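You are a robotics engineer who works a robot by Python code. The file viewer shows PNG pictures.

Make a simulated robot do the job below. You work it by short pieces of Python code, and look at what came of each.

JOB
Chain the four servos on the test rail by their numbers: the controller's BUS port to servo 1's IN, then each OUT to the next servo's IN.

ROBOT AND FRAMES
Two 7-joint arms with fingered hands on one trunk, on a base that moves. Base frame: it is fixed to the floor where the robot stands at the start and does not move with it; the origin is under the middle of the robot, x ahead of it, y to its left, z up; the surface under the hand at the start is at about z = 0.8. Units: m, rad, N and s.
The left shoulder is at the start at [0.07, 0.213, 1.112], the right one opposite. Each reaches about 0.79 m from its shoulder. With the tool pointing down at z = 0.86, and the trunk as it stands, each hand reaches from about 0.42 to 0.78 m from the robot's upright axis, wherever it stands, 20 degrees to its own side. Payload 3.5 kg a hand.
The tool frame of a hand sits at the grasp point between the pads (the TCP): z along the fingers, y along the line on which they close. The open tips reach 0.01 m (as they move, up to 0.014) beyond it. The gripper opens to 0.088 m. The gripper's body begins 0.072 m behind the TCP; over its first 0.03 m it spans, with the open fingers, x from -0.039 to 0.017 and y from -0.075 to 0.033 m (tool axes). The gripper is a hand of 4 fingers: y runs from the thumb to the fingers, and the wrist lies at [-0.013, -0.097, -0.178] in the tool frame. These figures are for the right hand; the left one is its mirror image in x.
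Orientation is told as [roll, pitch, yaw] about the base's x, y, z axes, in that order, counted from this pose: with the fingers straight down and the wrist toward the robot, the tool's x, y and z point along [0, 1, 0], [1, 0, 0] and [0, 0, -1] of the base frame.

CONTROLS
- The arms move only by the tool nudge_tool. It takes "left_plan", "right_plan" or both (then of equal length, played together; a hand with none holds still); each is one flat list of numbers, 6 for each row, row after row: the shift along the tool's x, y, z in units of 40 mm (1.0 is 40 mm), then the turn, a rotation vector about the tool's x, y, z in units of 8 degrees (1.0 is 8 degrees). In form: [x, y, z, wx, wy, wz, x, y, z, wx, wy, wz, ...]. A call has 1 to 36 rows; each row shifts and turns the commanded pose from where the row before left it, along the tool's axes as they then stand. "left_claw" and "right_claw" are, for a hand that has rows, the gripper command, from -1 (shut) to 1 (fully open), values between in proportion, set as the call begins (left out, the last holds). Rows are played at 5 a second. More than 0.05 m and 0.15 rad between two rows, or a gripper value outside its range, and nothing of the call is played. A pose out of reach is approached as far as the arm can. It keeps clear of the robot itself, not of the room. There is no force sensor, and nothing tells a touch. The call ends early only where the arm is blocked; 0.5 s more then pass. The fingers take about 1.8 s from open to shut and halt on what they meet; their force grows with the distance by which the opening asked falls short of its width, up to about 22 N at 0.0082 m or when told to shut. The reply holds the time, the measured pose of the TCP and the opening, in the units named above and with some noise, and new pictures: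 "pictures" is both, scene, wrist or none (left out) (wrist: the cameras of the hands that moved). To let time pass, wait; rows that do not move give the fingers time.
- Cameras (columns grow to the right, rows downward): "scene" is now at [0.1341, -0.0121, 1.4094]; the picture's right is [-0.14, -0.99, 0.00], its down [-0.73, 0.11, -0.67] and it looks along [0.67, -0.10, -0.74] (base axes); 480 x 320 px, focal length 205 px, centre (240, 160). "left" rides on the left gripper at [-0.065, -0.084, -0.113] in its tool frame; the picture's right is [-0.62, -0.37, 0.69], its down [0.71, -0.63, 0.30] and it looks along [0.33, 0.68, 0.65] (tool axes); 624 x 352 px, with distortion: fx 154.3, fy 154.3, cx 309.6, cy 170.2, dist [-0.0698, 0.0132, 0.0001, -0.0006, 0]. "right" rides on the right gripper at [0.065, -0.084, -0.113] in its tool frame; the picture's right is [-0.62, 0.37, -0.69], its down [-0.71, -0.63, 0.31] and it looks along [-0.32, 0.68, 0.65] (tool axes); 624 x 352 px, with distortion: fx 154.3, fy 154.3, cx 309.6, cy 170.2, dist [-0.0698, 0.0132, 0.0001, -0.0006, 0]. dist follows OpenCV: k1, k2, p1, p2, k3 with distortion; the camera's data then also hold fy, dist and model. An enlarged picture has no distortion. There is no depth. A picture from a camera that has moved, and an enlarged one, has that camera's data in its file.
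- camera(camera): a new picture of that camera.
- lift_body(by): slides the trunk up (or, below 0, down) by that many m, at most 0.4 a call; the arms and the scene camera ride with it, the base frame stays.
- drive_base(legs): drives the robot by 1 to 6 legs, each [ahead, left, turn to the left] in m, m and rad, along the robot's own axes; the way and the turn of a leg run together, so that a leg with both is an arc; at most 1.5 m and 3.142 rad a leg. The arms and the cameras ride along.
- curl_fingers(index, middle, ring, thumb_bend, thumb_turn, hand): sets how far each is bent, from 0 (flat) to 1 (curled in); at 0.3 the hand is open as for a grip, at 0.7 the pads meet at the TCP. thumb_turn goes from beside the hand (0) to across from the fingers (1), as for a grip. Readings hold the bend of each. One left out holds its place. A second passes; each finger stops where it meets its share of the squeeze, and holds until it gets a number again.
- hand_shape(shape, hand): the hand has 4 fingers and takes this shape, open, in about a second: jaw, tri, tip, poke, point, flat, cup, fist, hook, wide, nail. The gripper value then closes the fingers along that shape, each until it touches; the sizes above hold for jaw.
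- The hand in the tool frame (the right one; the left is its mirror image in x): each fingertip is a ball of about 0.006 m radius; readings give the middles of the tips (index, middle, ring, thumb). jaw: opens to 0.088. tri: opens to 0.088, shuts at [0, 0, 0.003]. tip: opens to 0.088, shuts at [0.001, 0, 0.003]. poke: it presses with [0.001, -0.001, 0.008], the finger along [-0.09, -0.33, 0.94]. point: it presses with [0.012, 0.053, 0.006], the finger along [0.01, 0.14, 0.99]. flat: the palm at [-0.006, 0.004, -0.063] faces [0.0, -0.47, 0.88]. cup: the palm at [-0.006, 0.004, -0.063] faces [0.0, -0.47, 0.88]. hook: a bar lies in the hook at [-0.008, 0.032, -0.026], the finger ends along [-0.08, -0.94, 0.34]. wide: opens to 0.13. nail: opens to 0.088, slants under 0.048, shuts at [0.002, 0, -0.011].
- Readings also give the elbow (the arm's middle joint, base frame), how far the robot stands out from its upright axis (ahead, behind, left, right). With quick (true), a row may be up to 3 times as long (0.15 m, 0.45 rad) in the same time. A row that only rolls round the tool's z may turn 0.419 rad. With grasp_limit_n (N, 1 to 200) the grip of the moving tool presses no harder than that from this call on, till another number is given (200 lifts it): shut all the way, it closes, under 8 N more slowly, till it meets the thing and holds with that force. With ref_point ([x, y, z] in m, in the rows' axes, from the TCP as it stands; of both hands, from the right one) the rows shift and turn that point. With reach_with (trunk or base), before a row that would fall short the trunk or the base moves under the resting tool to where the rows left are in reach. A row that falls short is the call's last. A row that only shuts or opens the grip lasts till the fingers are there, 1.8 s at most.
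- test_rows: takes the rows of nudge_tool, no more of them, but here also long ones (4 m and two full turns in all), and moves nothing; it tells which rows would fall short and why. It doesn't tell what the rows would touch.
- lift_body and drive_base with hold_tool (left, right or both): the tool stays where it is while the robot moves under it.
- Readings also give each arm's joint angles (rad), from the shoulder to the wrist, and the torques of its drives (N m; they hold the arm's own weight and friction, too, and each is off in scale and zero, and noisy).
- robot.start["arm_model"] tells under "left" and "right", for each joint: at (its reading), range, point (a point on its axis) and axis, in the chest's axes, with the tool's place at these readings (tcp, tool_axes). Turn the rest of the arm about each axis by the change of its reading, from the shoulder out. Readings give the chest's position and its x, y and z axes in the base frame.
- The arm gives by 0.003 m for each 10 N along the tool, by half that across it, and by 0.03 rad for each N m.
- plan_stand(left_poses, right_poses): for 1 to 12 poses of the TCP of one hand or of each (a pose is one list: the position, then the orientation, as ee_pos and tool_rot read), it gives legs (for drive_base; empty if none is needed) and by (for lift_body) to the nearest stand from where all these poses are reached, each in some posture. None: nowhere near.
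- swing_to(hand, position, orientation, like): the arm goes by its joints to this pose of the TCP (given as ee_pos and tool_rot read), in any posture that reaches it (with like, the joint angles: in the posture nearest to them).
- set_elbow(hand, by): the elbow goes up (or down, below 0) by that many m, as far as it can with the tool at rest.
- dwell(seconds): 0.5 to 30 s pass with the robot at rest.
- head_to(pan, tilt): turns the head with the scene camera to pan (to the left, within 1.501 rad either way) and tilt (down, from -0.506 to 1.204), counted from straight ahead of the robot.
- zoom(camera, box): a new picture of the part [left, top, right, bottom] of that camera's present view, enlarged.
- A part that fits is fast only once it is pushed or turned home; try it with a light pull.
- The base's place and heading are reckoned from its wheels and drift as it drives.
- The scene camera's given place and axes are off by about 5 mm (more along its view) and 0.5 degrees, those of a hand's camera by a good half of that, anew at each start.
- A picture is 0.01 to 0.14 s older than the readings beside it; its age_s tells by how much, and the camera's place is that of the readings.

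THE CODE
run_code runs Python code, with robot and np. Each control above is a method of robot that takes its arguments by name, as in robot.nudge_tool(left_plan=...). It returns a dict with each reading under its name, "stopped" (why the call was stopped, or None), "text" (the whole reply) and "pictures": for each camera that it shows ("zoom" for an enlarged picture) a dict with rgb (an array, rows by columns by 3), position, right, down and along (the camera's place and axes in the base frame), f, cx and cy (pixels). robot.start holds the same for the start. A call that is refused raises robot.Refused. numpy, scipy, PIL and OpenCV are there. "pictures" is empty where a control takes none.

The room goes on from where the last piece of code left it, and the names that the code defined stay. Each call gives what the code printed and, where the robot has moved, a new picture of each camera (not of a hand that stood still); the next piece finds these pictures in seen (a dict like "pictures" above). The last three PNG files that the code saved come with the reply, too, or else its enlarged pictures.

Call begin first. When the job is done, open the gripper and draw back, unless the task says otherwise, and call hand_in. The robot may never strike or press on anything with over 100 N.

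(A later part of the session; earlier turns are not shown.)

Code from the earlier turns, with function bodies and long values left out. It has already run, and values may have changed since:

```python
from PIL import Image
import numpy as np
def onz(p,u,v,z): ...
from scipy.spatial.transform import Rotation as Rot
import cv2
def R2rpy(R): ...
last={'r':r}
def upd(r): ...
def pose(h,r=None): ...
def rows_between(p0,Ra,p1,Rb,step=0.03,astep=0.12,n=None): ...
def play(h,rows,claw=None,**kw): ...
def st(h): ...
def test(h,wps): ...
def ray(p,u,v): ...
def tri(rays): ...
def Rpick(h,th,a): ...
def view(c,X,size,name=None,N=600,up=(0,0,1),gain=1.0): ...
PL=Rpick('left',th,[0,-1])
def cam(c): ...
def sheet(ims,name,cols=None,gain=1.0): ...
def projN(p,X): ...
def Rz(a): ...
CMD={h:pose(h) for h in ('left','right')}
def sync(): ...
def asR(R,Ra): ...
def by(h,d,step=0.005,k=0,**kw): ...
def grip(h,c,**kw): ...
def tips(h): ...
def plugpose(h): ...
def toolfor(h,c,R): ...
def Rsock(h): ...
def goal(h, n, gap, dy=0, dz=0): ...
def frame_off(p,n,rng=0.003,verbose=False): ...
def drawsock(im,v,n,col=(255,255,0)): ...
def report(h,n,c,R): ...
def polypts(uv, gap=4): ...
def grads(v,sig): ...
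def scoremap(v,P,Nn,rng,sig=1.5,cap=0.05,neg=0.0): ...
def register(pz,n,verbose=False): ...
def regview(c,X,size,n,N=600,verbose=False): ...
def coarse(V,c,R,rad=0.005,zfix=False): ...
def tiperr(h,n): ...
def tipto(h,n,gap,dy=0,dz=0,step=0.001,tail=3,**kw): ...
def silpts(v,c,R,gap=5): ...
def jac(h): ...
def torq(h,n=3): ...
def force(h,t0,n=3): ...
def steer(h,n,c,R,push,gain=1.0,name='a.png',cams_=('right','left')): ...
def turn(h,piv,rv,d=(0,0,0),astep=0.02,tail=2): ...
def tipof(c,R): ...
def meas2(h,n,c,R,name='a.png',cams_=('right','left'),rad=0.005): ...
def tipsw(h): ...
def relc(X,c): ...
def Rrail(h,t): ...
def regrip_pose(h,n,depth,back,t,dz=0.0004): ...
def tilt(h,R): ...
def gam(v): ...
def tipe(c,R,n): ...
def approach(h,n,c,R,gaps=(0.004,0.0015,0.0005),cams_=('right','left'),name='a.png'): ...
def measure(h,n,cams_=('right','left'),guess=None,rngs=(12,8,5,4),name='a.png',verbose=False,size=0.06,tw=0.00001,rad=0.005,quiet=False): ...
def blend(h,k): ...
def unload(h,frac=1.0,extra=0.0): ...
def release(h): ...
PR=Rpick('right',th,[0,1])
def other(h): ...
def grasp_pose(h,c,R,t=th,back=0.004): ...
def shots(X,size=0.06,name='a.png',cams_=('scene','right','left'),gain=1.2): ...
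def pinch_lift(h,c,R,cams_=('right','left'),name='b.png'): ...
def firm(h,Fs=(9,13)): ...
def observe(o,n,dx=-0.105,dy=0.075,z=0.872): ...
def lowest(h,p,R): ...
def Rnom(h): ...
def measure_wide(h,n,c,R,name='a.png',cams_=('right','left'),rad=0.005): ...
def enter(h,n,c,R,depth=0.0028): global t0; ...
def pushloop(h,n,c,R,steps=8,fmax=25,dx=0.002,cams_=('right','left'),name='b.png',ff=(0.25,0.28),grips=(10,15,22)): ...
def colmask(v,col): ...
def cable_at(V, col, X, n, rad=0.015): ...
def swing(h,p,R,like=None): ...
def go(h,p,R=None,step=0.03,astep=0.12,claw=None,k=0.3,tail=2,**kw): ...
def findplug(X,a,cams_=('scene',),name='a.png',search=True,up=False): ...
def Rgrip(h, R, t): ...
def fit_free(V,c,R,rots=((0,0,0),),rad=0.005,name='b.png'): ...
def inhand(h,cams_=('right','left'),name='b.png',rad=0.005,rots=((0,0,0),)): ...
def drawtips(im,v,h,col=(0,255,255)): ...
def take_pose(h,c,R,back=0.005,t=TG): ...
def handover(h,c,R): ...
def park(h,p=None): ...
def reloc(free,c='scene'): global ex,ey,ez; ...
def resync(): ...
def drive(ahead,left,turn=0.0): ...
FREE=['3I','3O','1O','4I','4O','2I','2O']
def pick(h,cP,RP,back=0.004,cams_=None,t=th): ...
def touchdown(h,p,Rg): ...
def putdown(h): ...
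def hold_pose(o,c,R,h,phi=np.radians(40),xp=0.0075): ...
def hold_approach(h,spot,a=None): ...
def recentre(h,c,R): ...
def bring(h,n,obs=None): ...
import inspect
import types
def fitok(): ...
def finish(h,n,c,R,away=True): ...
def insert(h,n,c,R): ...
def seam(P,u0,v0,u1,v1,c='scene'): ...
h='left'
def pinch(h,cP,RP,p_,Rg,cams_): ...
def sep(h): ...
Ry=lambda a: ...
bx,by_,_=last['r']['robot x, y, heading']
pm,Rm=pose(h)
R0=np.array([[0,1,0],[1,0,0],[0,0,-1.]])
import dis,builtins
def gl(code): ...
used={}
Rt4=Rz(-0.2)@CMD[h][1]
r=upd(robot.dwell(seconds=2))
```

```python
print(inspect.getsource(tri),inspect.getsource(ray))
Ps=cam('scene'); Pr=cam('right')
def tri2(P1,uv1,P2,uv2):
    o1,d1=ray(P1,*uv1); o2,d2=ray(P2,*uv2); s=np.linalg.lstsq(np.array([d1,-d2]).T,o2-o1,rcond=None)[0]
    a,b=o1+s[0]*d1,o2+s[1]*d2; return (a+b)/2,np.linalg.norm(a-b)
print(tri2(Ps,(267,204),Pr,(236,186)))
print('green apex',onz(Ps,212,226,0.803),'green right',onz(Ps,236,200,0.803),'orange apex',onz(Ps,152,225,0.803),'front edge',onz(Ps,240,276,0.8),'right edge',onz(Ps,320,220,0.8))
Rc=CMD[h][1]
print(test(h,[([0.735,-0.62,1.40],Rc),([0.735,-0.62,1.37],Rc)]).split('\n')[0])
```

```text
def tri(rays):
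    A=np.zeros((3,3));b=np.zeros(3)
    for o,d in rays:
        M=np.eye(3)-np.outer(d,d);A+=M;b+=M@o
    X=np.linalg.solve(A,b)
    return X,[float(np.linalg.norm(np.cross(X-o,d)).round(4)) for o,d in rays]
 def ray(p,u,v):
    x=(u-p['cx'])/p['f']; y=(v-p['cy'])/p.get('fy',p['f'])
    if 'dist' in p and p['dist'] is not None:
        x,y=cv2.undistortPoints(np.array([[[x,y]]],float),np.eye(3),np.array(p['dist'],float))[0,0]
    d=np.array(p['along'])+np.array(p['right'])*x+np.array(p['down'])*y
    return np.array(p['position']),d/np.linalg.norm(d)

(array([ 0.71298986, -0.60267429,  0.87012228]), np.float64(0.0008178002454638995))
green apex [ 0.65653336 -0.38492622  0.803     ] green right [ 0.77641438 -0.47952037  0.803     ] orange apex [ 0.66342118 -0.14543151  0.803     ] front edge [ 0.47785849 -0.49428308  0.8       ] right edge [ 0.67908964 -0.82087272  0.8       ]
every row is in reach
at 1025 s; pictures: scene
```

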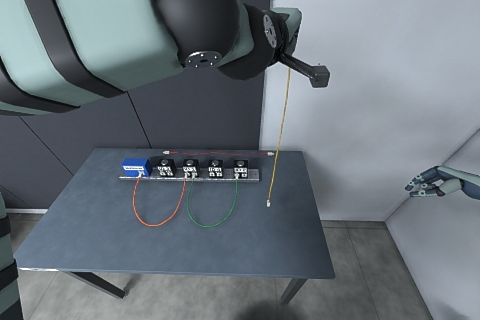

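```python
Rt_=lambda t,pitch,yaw: Rz(np.radians(yaw))@Ry(pitch)@Rpick('left',np.radians(t),[0,-1])
W=[([0.735,-0.62,1.41],Rc),([0.735,-0.62,1.385],Rc),([0.66,-0.62,1.36],Rt_(0,-38,-20)),([0.58,-0.61,1.27],Rt_(5,-25,-15)),([0.555,-0.51,1.17],Rt_(15,-10,-10))]
print(test(h,W).split('\n')[0])
go(h,*W[0],step=0.006); r=upd(robot.dwell(seconds=1.0)); go(h,*W[1],step=0.006)
for w in W[2:4]: go(h,*w,step=0.01,astep=0.04,tail=0)
print(sep(h))
```

```text
every row is in reach
24.0
at 1041 s; pictures: scene, left
```

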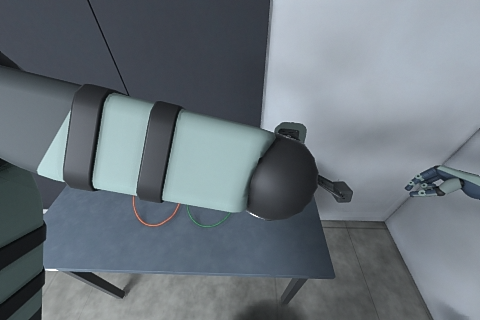

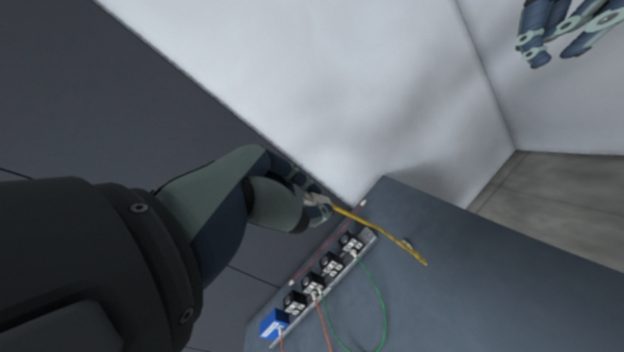

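```python
go(h,*W[4],step=0.01,astep=0.04)
r=upd(robot.lift_body(by=-0.16,hold_tool='left')); sync(); print(r['trunk travel left (down, up)'],sep(h)); st(h)
W2=[([0.565,-0.39,1.05],Rt_(30,0,-5)),([0.57,-0.28,0.93],Rt_(50,0,0)),([0.57,-0.21,0.85],Rt_(60,0,0))]
print(test(h,W2).split('\n')[0])
go(h,*W2[0],step=0.01,astep=0.04); print(sep(h))
go('right',CMD['right'][0]+[0.05,0.05,0])
```

```text
[-0.671, 0.169] 24.0
left [0.5542, -0.5098, 1.1719] [-0.261, -0.173, -0.177] open 0.0136 q [2.562, 0.428, 1.522, 2.004, 1.19, -0.157, 0.101] elb [0.362, -0.1856, 1.3424]
every row is in reach
24.0
at 1054 s; pictures: scene, right, left
```

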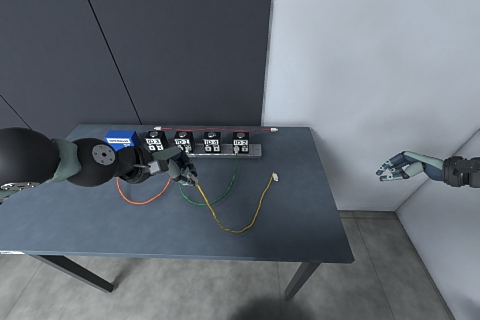

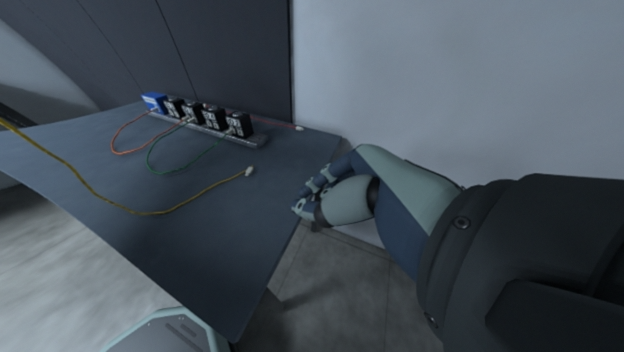

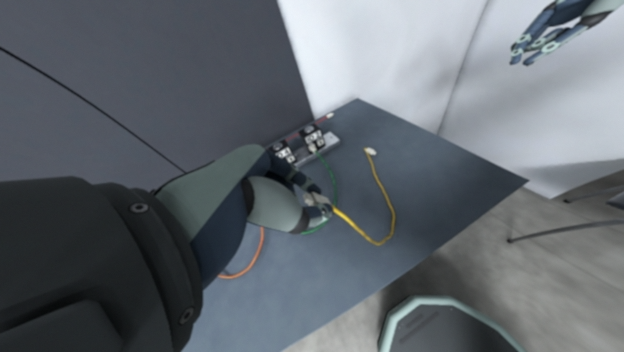

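```python
go(h,*W2[1],step=0.01,astep=0.04); go(h,[0.57,-0.225,0.84],Rt_(58,0,0),step=0.008,astep=0.04); print(sep(h))
print(test('right',[([0.60,-0.42,0.92],PR)]).split('\n')[0])
go('right',[0.60,-0.42,0.94],PR)
V_=shots(CMD[h][0],0.08,'b.png')
```

```text
24.0
every row is in reach
at 1067 s; pictures: scene, right, left, b.png
```

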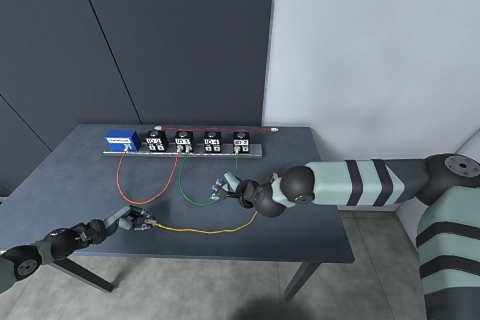

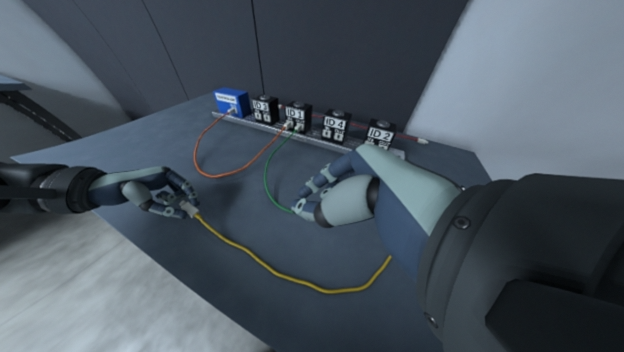

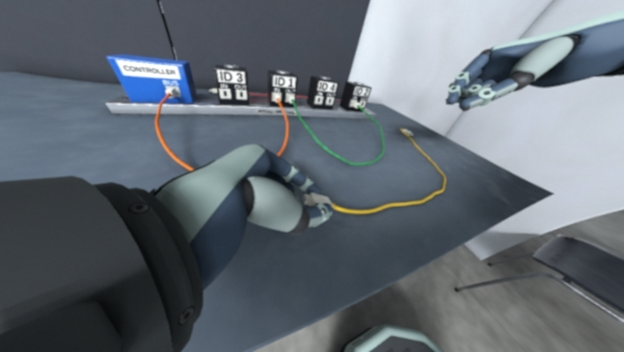

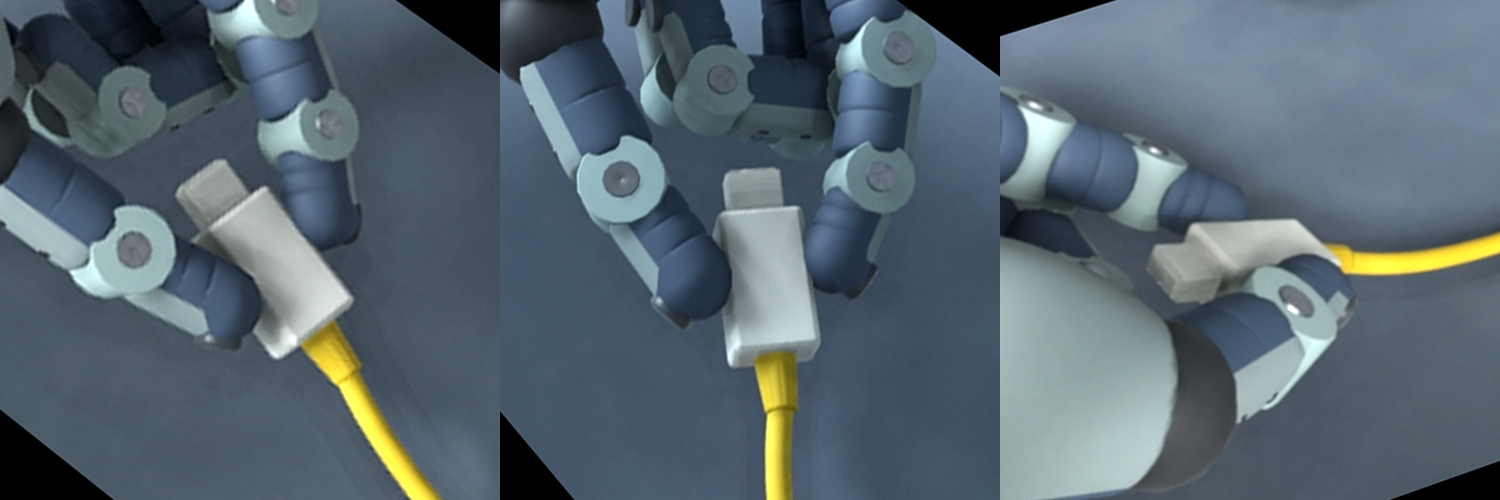

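```python
go(h,[0.57,-0.222,0.817],Rt_(54,0,0),step=0.005,astep=0.04,k=0)
grip(h,-0.45); play(h,[0.]*12); by(h,[0,0.02,0.05],step=0.008,k=0.3)
go(h,[0.60,-0.20,0.97],PL); go('right',[0.62,-0.80,0.98],PR)
reloc(FREE)
Ps=cam('scene'); Image.fromarray(cv2.resize(Ps['rgb'],None,fx=2.5,fy=2.5,interpolation=cv2.INTER_CUBIC)).save('a.png')
X=onz(Ps,275,177,0.805); print(X)
V_=shots(X,0.1,'b.png',cams_=('scene','right'))
```

```text
reloc 5 shift [ -0.4 -12. ] turn -0.0042 res 1.11
[ 0.77002492 -0.62824919  0.805     ]
at 1079 s; pictures: scene, right, left, a.png, b.png
```

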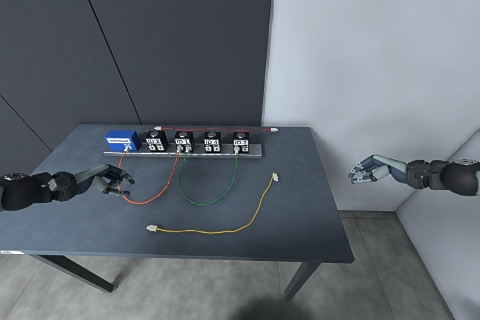

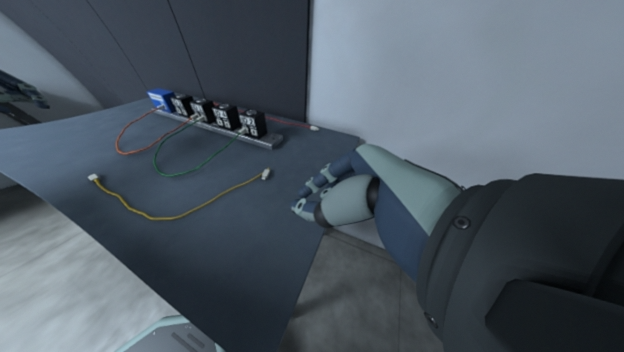

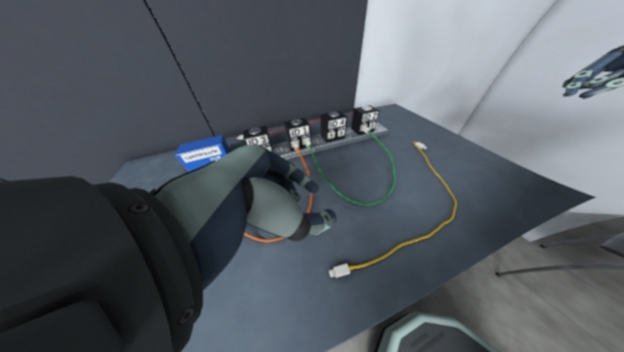

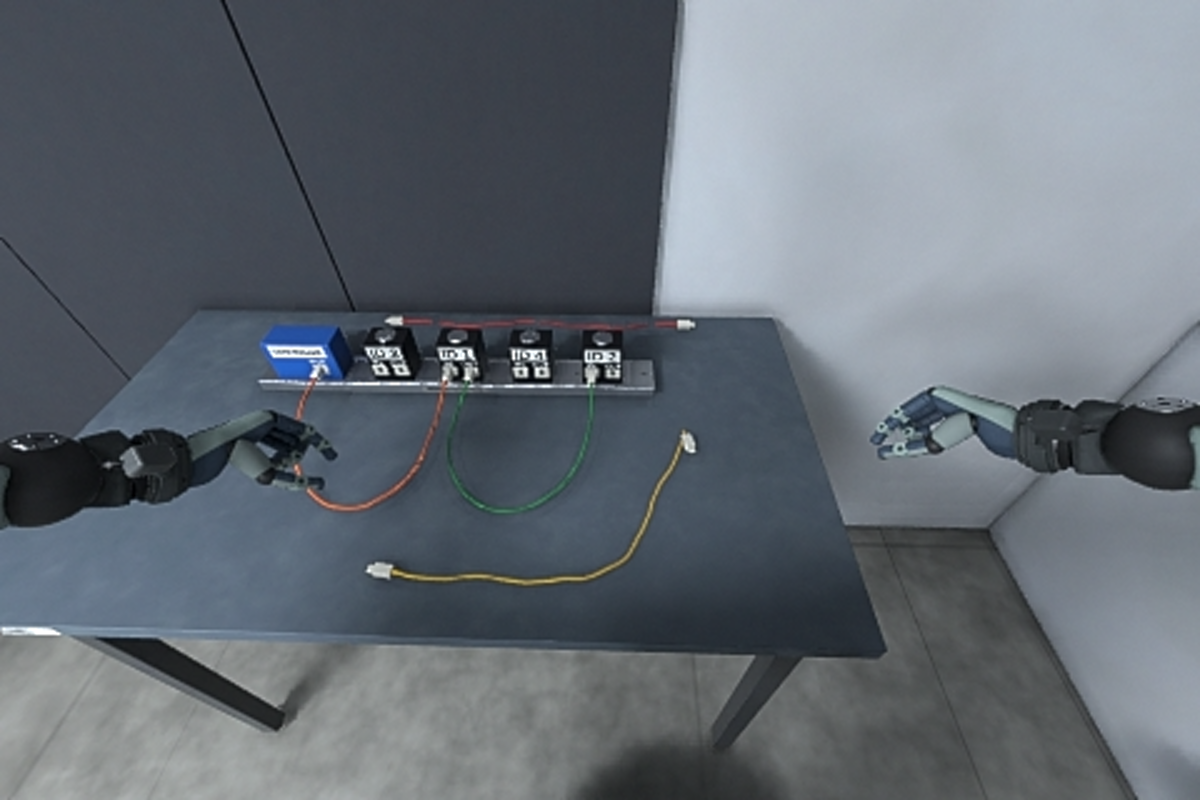

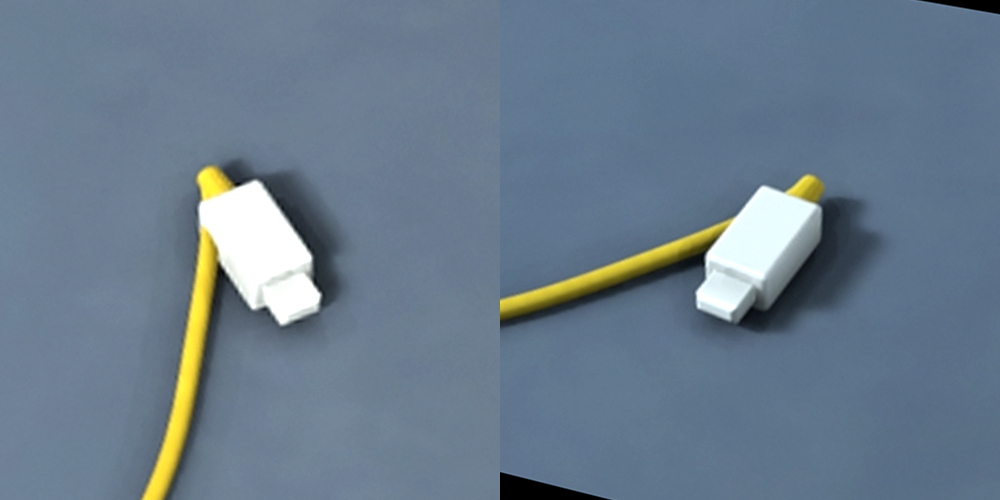

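```python
print(test('right',[([0.70,-0.72,0.87],Rz(-0.5)@PR)]).split('\n')[0])
go('right',[0.69,-0.73,0.87],Rz(-0.4)@PR)
V_=[view(k,X+[0.005,0,0.003],0.06,N=700) for k in ('scene','right')]; sheet(V_,'b.png')
```

```text
every row is in reach
at 1080 s; pictures: scene, right, b.png
```

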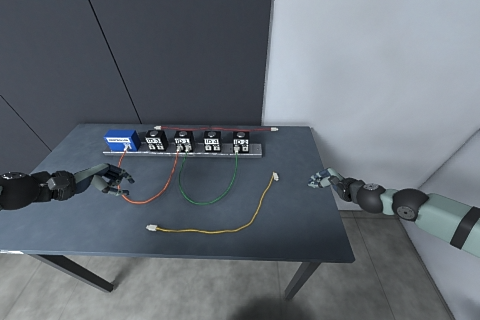

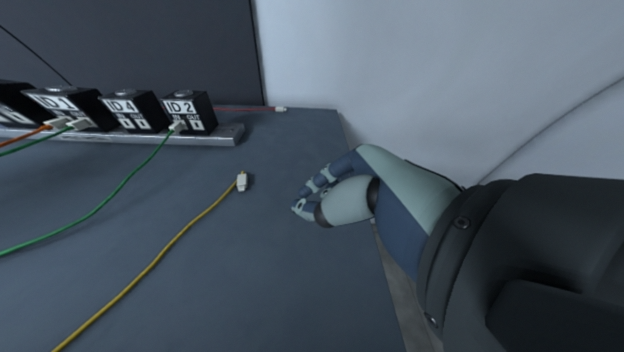

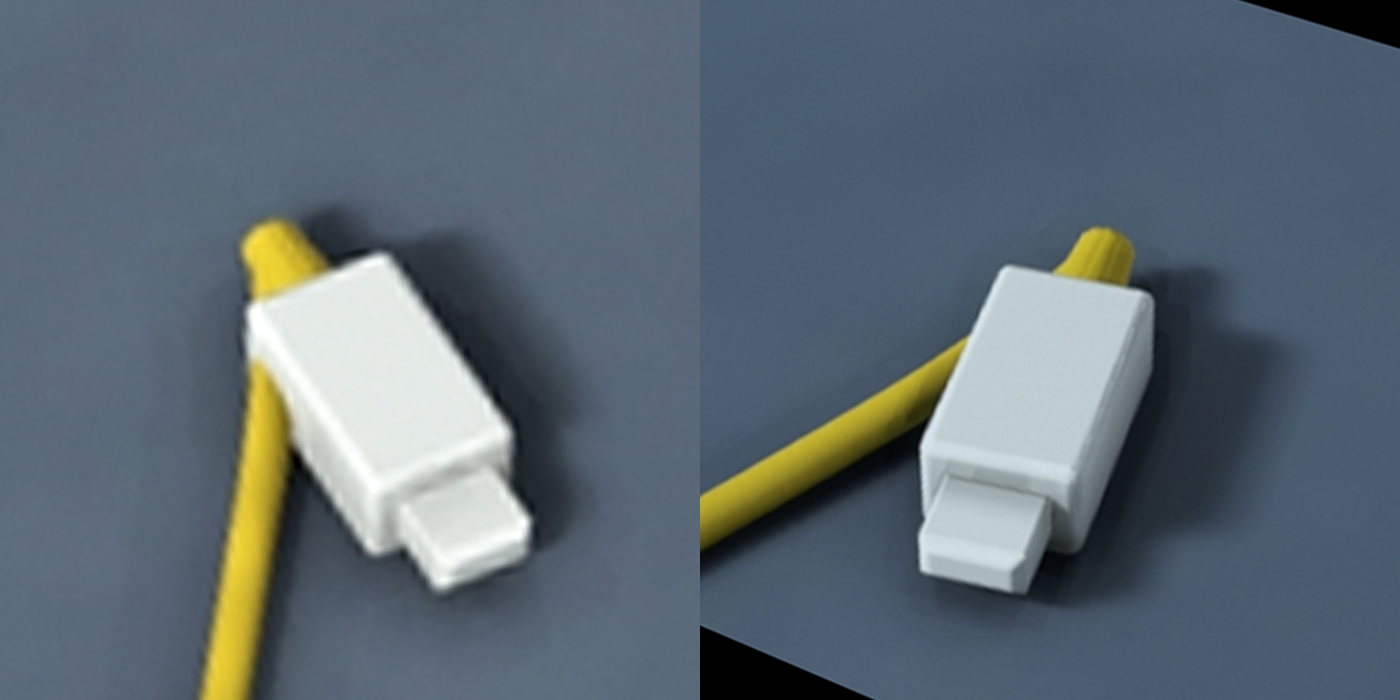

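```python
go('right',[0.62,-0.78,0.95],PR); go('left',[0.58,-0.25,0.98],PL)
drive(0.11,0.0); reloc(FREE)
go('right',[0.70,-0.74,0.88],Rz(-0.4)@PR)
cP,RP=findplug(X,[np.cos(np.radians(-152)),np.sin(np.radians(-152))],('scene','right'))
h='right'
p_,Rg=grasp_pose(h,cP,RP@Rz(np.pi),t=np.radians(30),back=0.002)
piv=cP-RP[:,0]*0.021
def arc(a,lift=0.016): 
    M=Rz(np.radians(a)); return piv+M@(p_-piv)+[0.012*a/170,0,lift],M@Rg
print(test(h,[(p_+[0,0,0.05],Rg),(p_,Rg)]+[arc(a) for a in (0,30,60,90,120,150,170)]))
```

```text
base [0.2445, -0.489, -0.007]
reloc 5 shift [1.4 0.9] turn -0.0014 res 1.09
plug [ 0.7718 -0.6296  0.805 ] dir -167.7 score 0.84 [(117, 0.49), (120, 0.02)] [[3.7, -0.2, -5.4], [-0.1, 0.2, 0.4]]
right hand would fall short: row 15 (row 15: the arm would meet the robot's body; short by 0.01 m and 0.384 rad; no clear posture reaches the last pose from here; it does with the base 0.1 m ahead and 0.0 to the left; it does with the tool turned by [0.017, -0.524, 0.0] rad about the base axes; with reach_with the robot looks for a place from which the rows are in reach)
right fingertips at the last pose, as now bent (base frame): [[0.826, -0.616, 0.823], [0.855, -0.626, 0.856], [0.871, -0.628, 0.855], [0.828, -0.633, 0.823]]
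at 1090 s; pictures: scene, right, left, a.png
```

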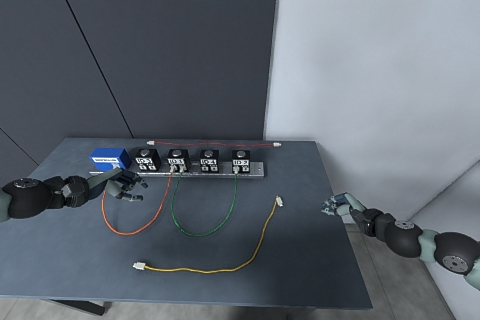

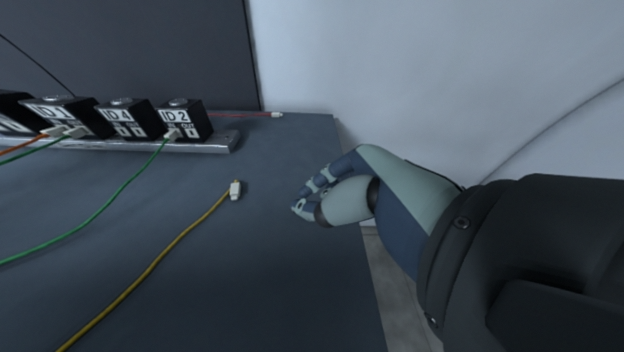

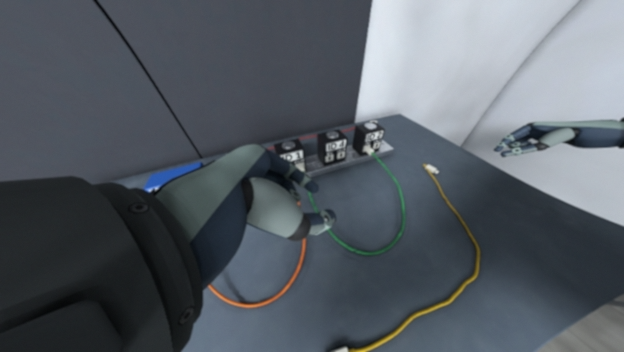

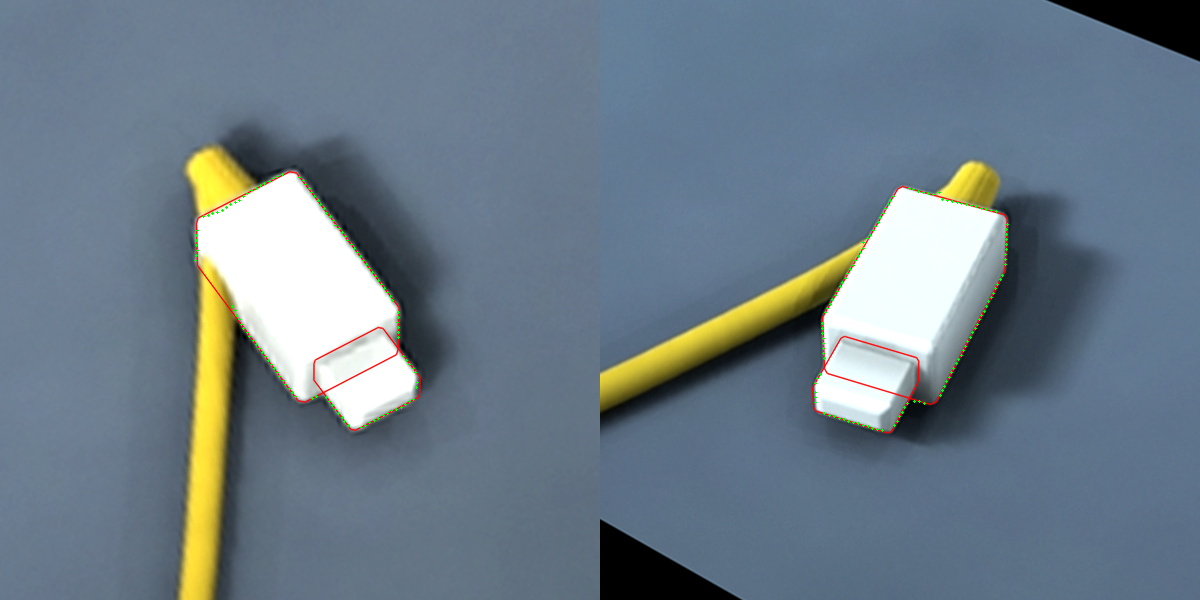

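```python
go(h,[0.76,-0.66,0.90],Rpick('right',np.radians(15),[0.3,1]))
r=upd(robot.hand_shape(shape='poke',hand='right')); print(r['right_fingertips'])
Rpk=CMD[h][1]; ball=tips(h)[0]
def side(c,R,xp,lat): 
    q=c+R[:,0]*xp-R[:,1]*lat; q[2]=0.8078; return q
q=side(cP,RP,0.0175,0.013); print(q)
go(h,q+[0,0,0.015]-Rpk@ball,Rpk,step=0.015,k=0.5); go(h,q+[0,0,0.012]-Rpk@ball,Rpk,k=0.3)
go('left',[0.70,-0.52,0.90],PL)
V_=[view(k,cP+RP[:,0]*0.01,0.08,N=500) for k in ('scene','right','left')]
ims=[]
for v in V_:
    im=v['rgb'].copy()
    for pt,col in((q,(255,0,0)),(pose(h)[0]+pose(h)[1]@ball,(0,255,255))):
        u=projN(v,np.array([pt]))[0]; cv2.circle(im,(int(u[0]),int(u[1])),int(0.006/0.08*500),col,1)
    ims.append(im)
sheet(ims,'b.png')
```

```text
[[0.002, 0.0016, 0.0027], [-0.0079, -0.0027, -0.0352], [-0.0207, -0.0059, -0.0403], [0.0087, 0.0005, -0.0321]]
[ 0.75189468 -0.62068156  0.8078    ]
at 1099 s; pictures: scene, right, left, b.png
```

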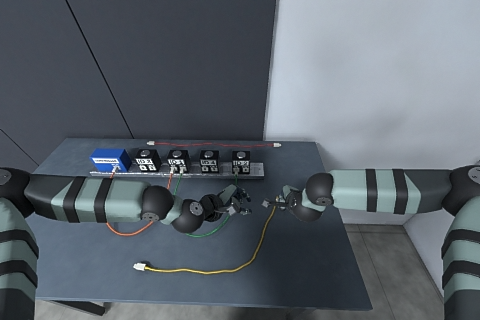

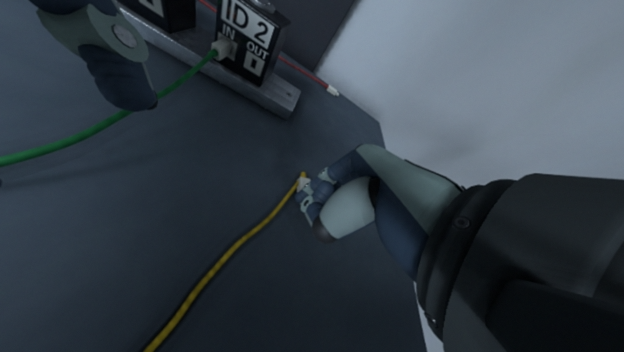

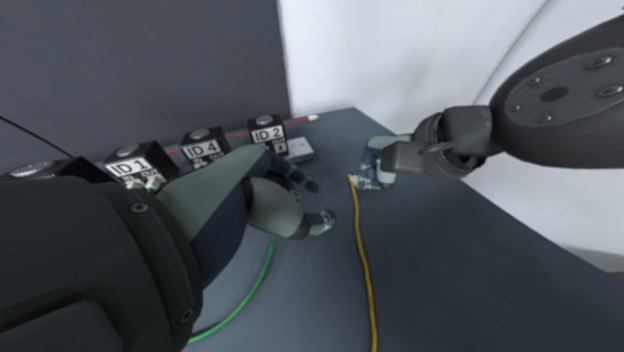

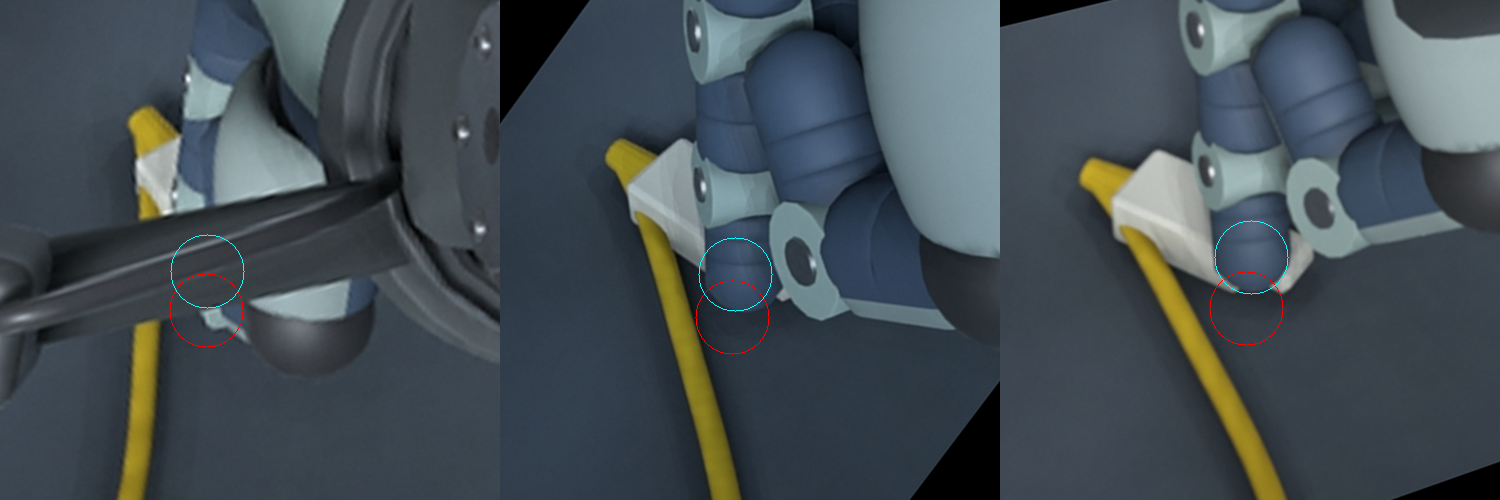

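```python
def sweep(c,R,deg,xp=0.0175,lat=0.013,back=0.008,dz=0.0):
    q=side(c,R,xp,lat)+[0,0,dz]; pv=c-R[:,0]*back; pv[2]=q[2]
    go(h,q+[0,0,0.015]-Rpk@ball,Rpk,step=0.012,k=0.2); go(h,q-Rpk@ball,Rpk,step=0.003,k=0)
    print('err',((pose(h)[0]-CMD[h][0])*1000).round(1))
    rows=[]; p0=CMD[h][0]
    for a in np.arange(6,deg+1,6):
        p1=pv+Rz(np.radians(a))@(q-pv)*(1-0.10*min(a,60)/60)-Rpk@ball; rows+=rows_between(p0,Rpk,p1,Rpk,n=1); p0=p1
    play(h,rows+[0.]*12); CMD[h]=(p0,Rpk)
    by(h,[0,0,0.015],step=0.005); by(h,[0,-0.05,0.03],step=0.015,k=0.3)
    M=Rz(np.radians(deg-5)); return pv+M@(c-pv),M@R
cg,Rg_=sweep(cP,RP,66)
cP,RP=findplug(cg,Rg_[:,0],('left','scene'))
```

```text
err [-0.8  0.8  1. ]
plug [ 0.7817 -0.6402  0.805 ] dir -124.4 score 0.91 [(130, 0.07), (135, 0.04)] [[-0.2, -0.2, 0.8], [1.3, 0.2, -3.0]]
at 1107 s; pictures: scene, right, a.png
```

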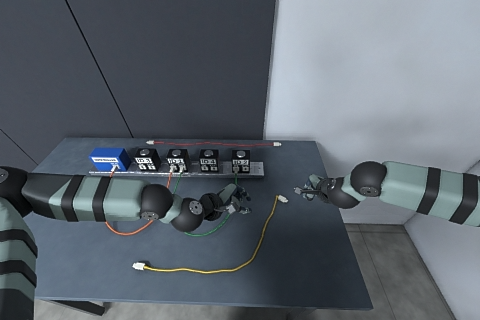

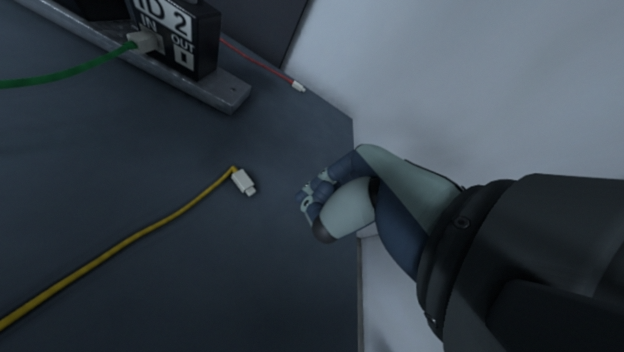

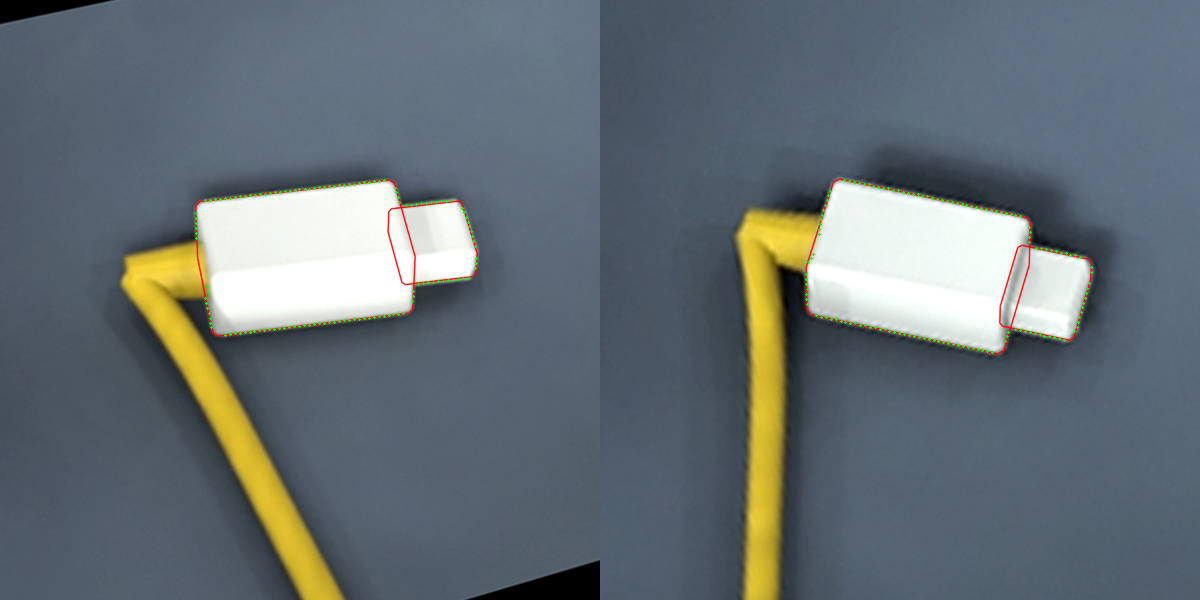

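```python
def sweep(c,R,deg,xp=0.009,lat=0.016,back=0.021,dz=0.0):
    q=side(c,R,xp,lat)+[0,0,dz]; pv=c-R[:,0]*back; pv[2]=q[2]
    go(h,q+[0,0,0.02]-Rpk@ball,Rpk,step=0.012,k=0.2); go(h,q-Rpk@ball,Rpk,step=0.003,k=0)
    rows=[]; p0=CMD[h][0]
    for a in np.arange(6,deg+1,6):
        p1=pv+Rz(np.radians(a))@(q-pv)-Rpk@ball; rows+=rows_between(p0,Rpk,p1,Rpk,n=1); p0=p1
    play(h,rows+[0.]*12); CMD[h]=(p0,Rpk)
    by(h,[0,0,0.015],step=0.005); by(h,[-0.02,-0.06,0.03],step=0.015,k=0.3)
    M=Rz(np.radians(deg-6)); return pv+M@(c-pv),M@R
cg,Rg_=sweep(cP,RP,144)
cP,RP=findplug(cg,Rg_[:,0],('left','right'))
```

```text
plug [ 0.8157 -0.6148  0.805 ] dir -1.2 score 0.87 [(107, 0.04), (113, 0.47)] [[0.4, -0.1, 0.2], [-0.5, 0.1, 1.2]]
at 1119 s; pictures: scene, right, a.png
```

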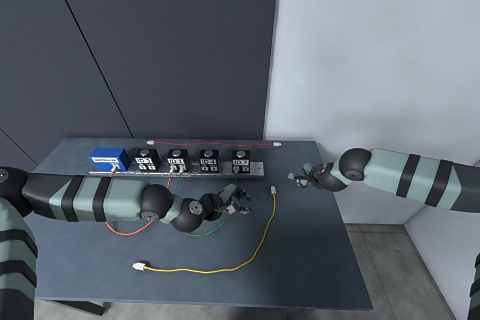

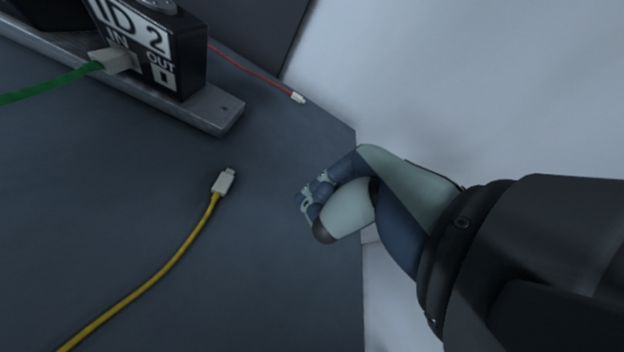

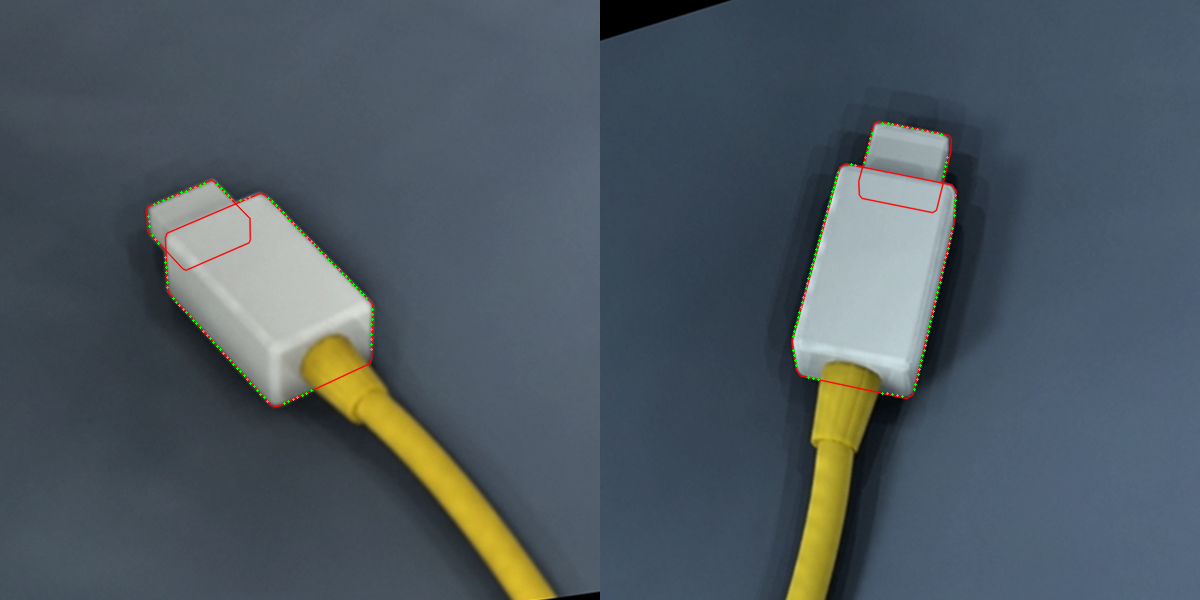

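```python
go('left',[0.76,-0.36,0.96],PL)
by(h,[0,0,0.04],step=0.015)
r=upd(robot.hand_shape(shape='tip',hand='right')); grip(h,-0.42,grasp_limit_n=6)
p_,Rg=grasp_pose(h,cP,RP)
print(test(h,[(p_+[0,0,0.09],Rg),(p_,Rg)]))
go(h,p_+[0,0,0.09],Rg); st(h)
```

```text
every row is in reach
right fingertips at the last pose, as now bent (base frame): [[0.811, -0.634, 0.807], [0.777, -0.613, 0.831], [0.762, -0.609, 0.826], [0.812, -0.596, 0.807]]
right [0.8108, -0.615, 0.8982] [0.789, -0.006, -1.588] open 0.0247 q [2.016, -0.22, 0.752, 1.595, 1.471, 0.133, 1.986] elb [0.5797, -0.622, 1.2147]
at 1129 s; pictures: scene, right, left
```

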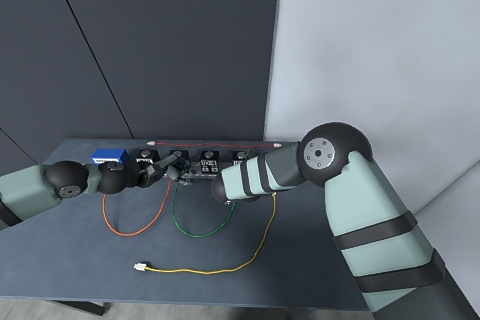

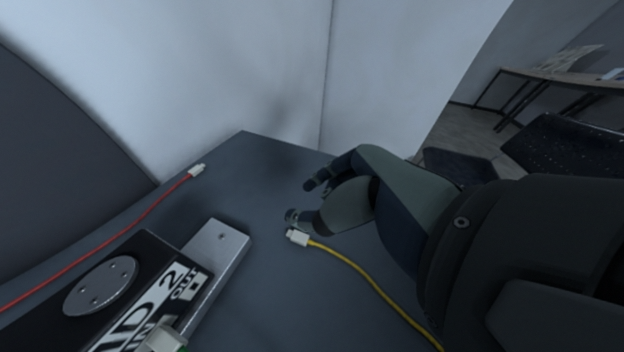

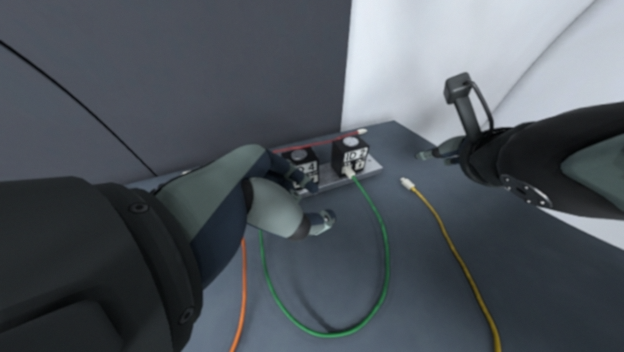

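```python
go(h,p_+[0,0,0.035],Rg,k=0.4); st(h)
r=upd(robot.set_elbow(hand='right',by=-0.04)); st(h); print(r['text'][:200])
c1,R1=findplug(cP,RP[:,0],('left','right'),search=False)
```

```text
right [0.811, -0.6143, 0.844] [0.789, -0.006, -1.588] open 0.0247 q [1.922, -0.339, 0.571, 1.532, 1.328, 0.108, 2.073] elb [0.5797, -0.5922, 1.1779]
right [0.8137, -0.6146, 0.8427] [0.789, -0.005, -1.588] open 0.0247 q [1.883, -0.284, 0.644, 1.51, 1.405, 0.171, 2.037] elb [0.5864, -0.6054, 1.1701]
clock: 1130.7
left_ee_pos: [0.758, -0.3592, 0.9597]
left_tool_rot: [-0.786, -0.002, 0.0]
left_opening: 0.0263
left_shape: tip
left_bend: [0.59, 0.93, 0.95, 0.58, 1.0]
left_fingertips: [[0.0005, 0.0177
plug [ 0.8153 -0.6139  0.805 ] dir -0.9 score 0.91 [(120, 0.06), (33, 2.34)] [[0.1, -0.5, -0.4], [-0.1, 0.4, -3.7]]
at 1131 s; pictures: scene, right, a.png
```

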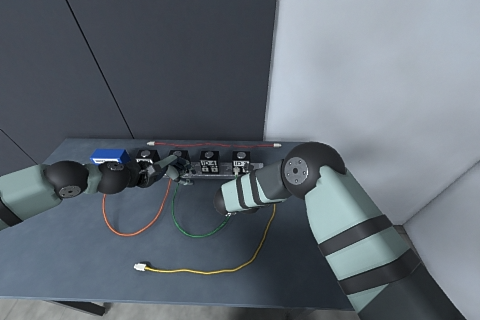

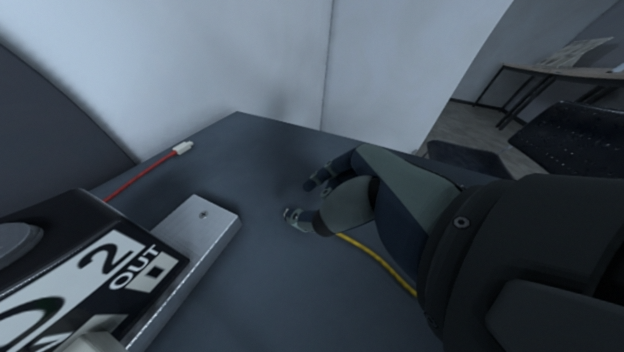

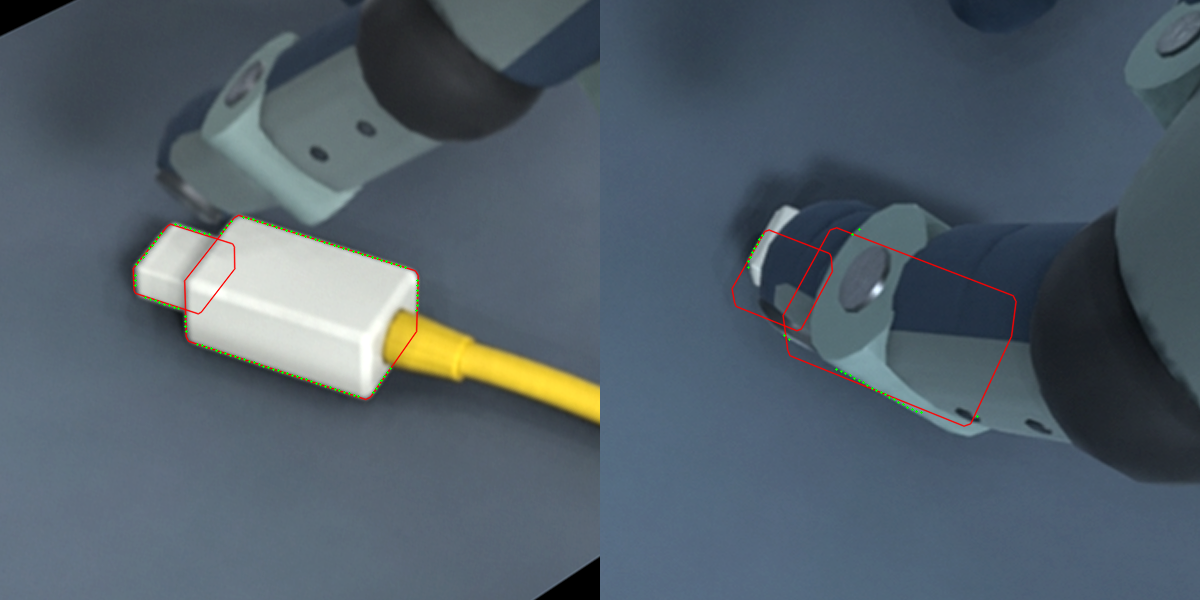

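```python
resync()
go(h,p_+[0,0,0.03],Rg,k=0.4)
c,R=pinch(h,cP,RP,p_,Rg,('right','left')); print(sep(h))
```

```text
down to 0.8089 [-0.2, 0.0, -0.9, -2.8]
tips (array([0.0014, 0.011 , 0.0026]), array([ 0.0008, -0.0118,  0.0022]))
fit score 0.54 (0, 0, 0) [(103, 0.42), (75, 0.52)] miss [0.5, 0.5]
moved in hand [-1.6 -1.7  2.3] [-3.6 -2.3 -0.3] tips [[-1.3, -10.0, 2.4], [-2.1, 12.8, 3.8]]
22.8
at 1149 s; pictures: scene, right, b.png
```

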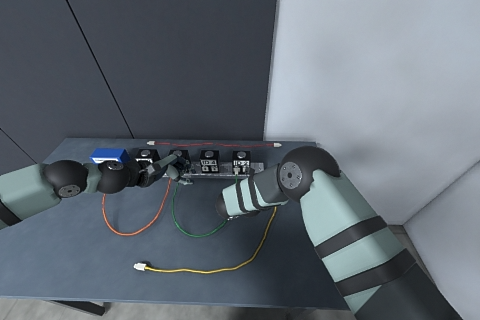

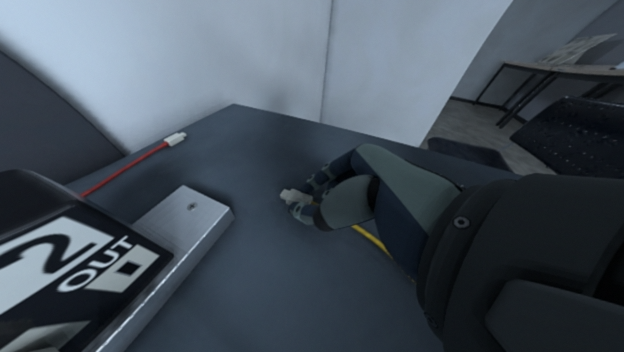

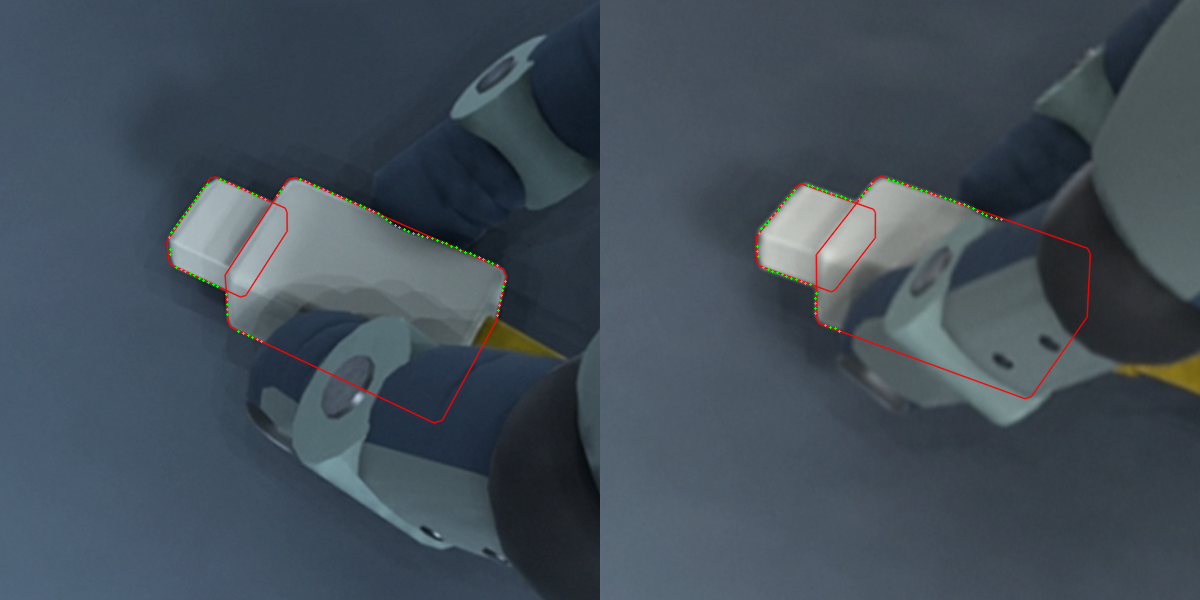

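```python
by(h,[0,0,0.03],step=0.008)
a_=np.radians(80); pn,Rt=toolfor(h,np.array([0.76,-0.58,0.87]),Rz(a_))
print(test(h,[(pn,Rt)]).split('\n')[0])
go(h,pn,Rt,step=0.01,astep=0.06); print(sep(h)); st(h)
c,R=hold_approach(h,[0.75,-0.575,0.89],[np.cos(a_),np.sin(a_)])
```

```text
every row is in reach
22.8
right [0.7572, -0.5859, 0.8748] [0.743, 0.067, -0.175] open 0.0107 q [2.239, 0.38, 0.201, 2.082, -0.3, 0.436, 0.098] elb [0.5458, -0.8095, 1.2541]
every row is in reach
fit score 0.48 (0, -6, 0) [(120, 0.4), (43, 0.08)] miss [0.1, 0.1]
moved in hand [-0.4 -0.3  0.4] [  4.6 -10.3  -0.4] tips [[-0.4, -9.5, 2.9], [-2.1, 14.2, 2.3]]
fit score 0.43 (0, 0, 0) [(72, 0.5), (71, 0.37)] miss [0.3, 0.3]
moved in hand [0.2 0.5 0.1] [ 1.3 -1.9  0.7] tips [[-0.6, -10.0, 3.1], [-0.7, 12.7, 1.8]]
holder tips [[5.7, -1.0, -17.7], [8.0, -0.4, 17.1]]
at 1169 s; pictures: scene, right, left, a.png, b.png
```

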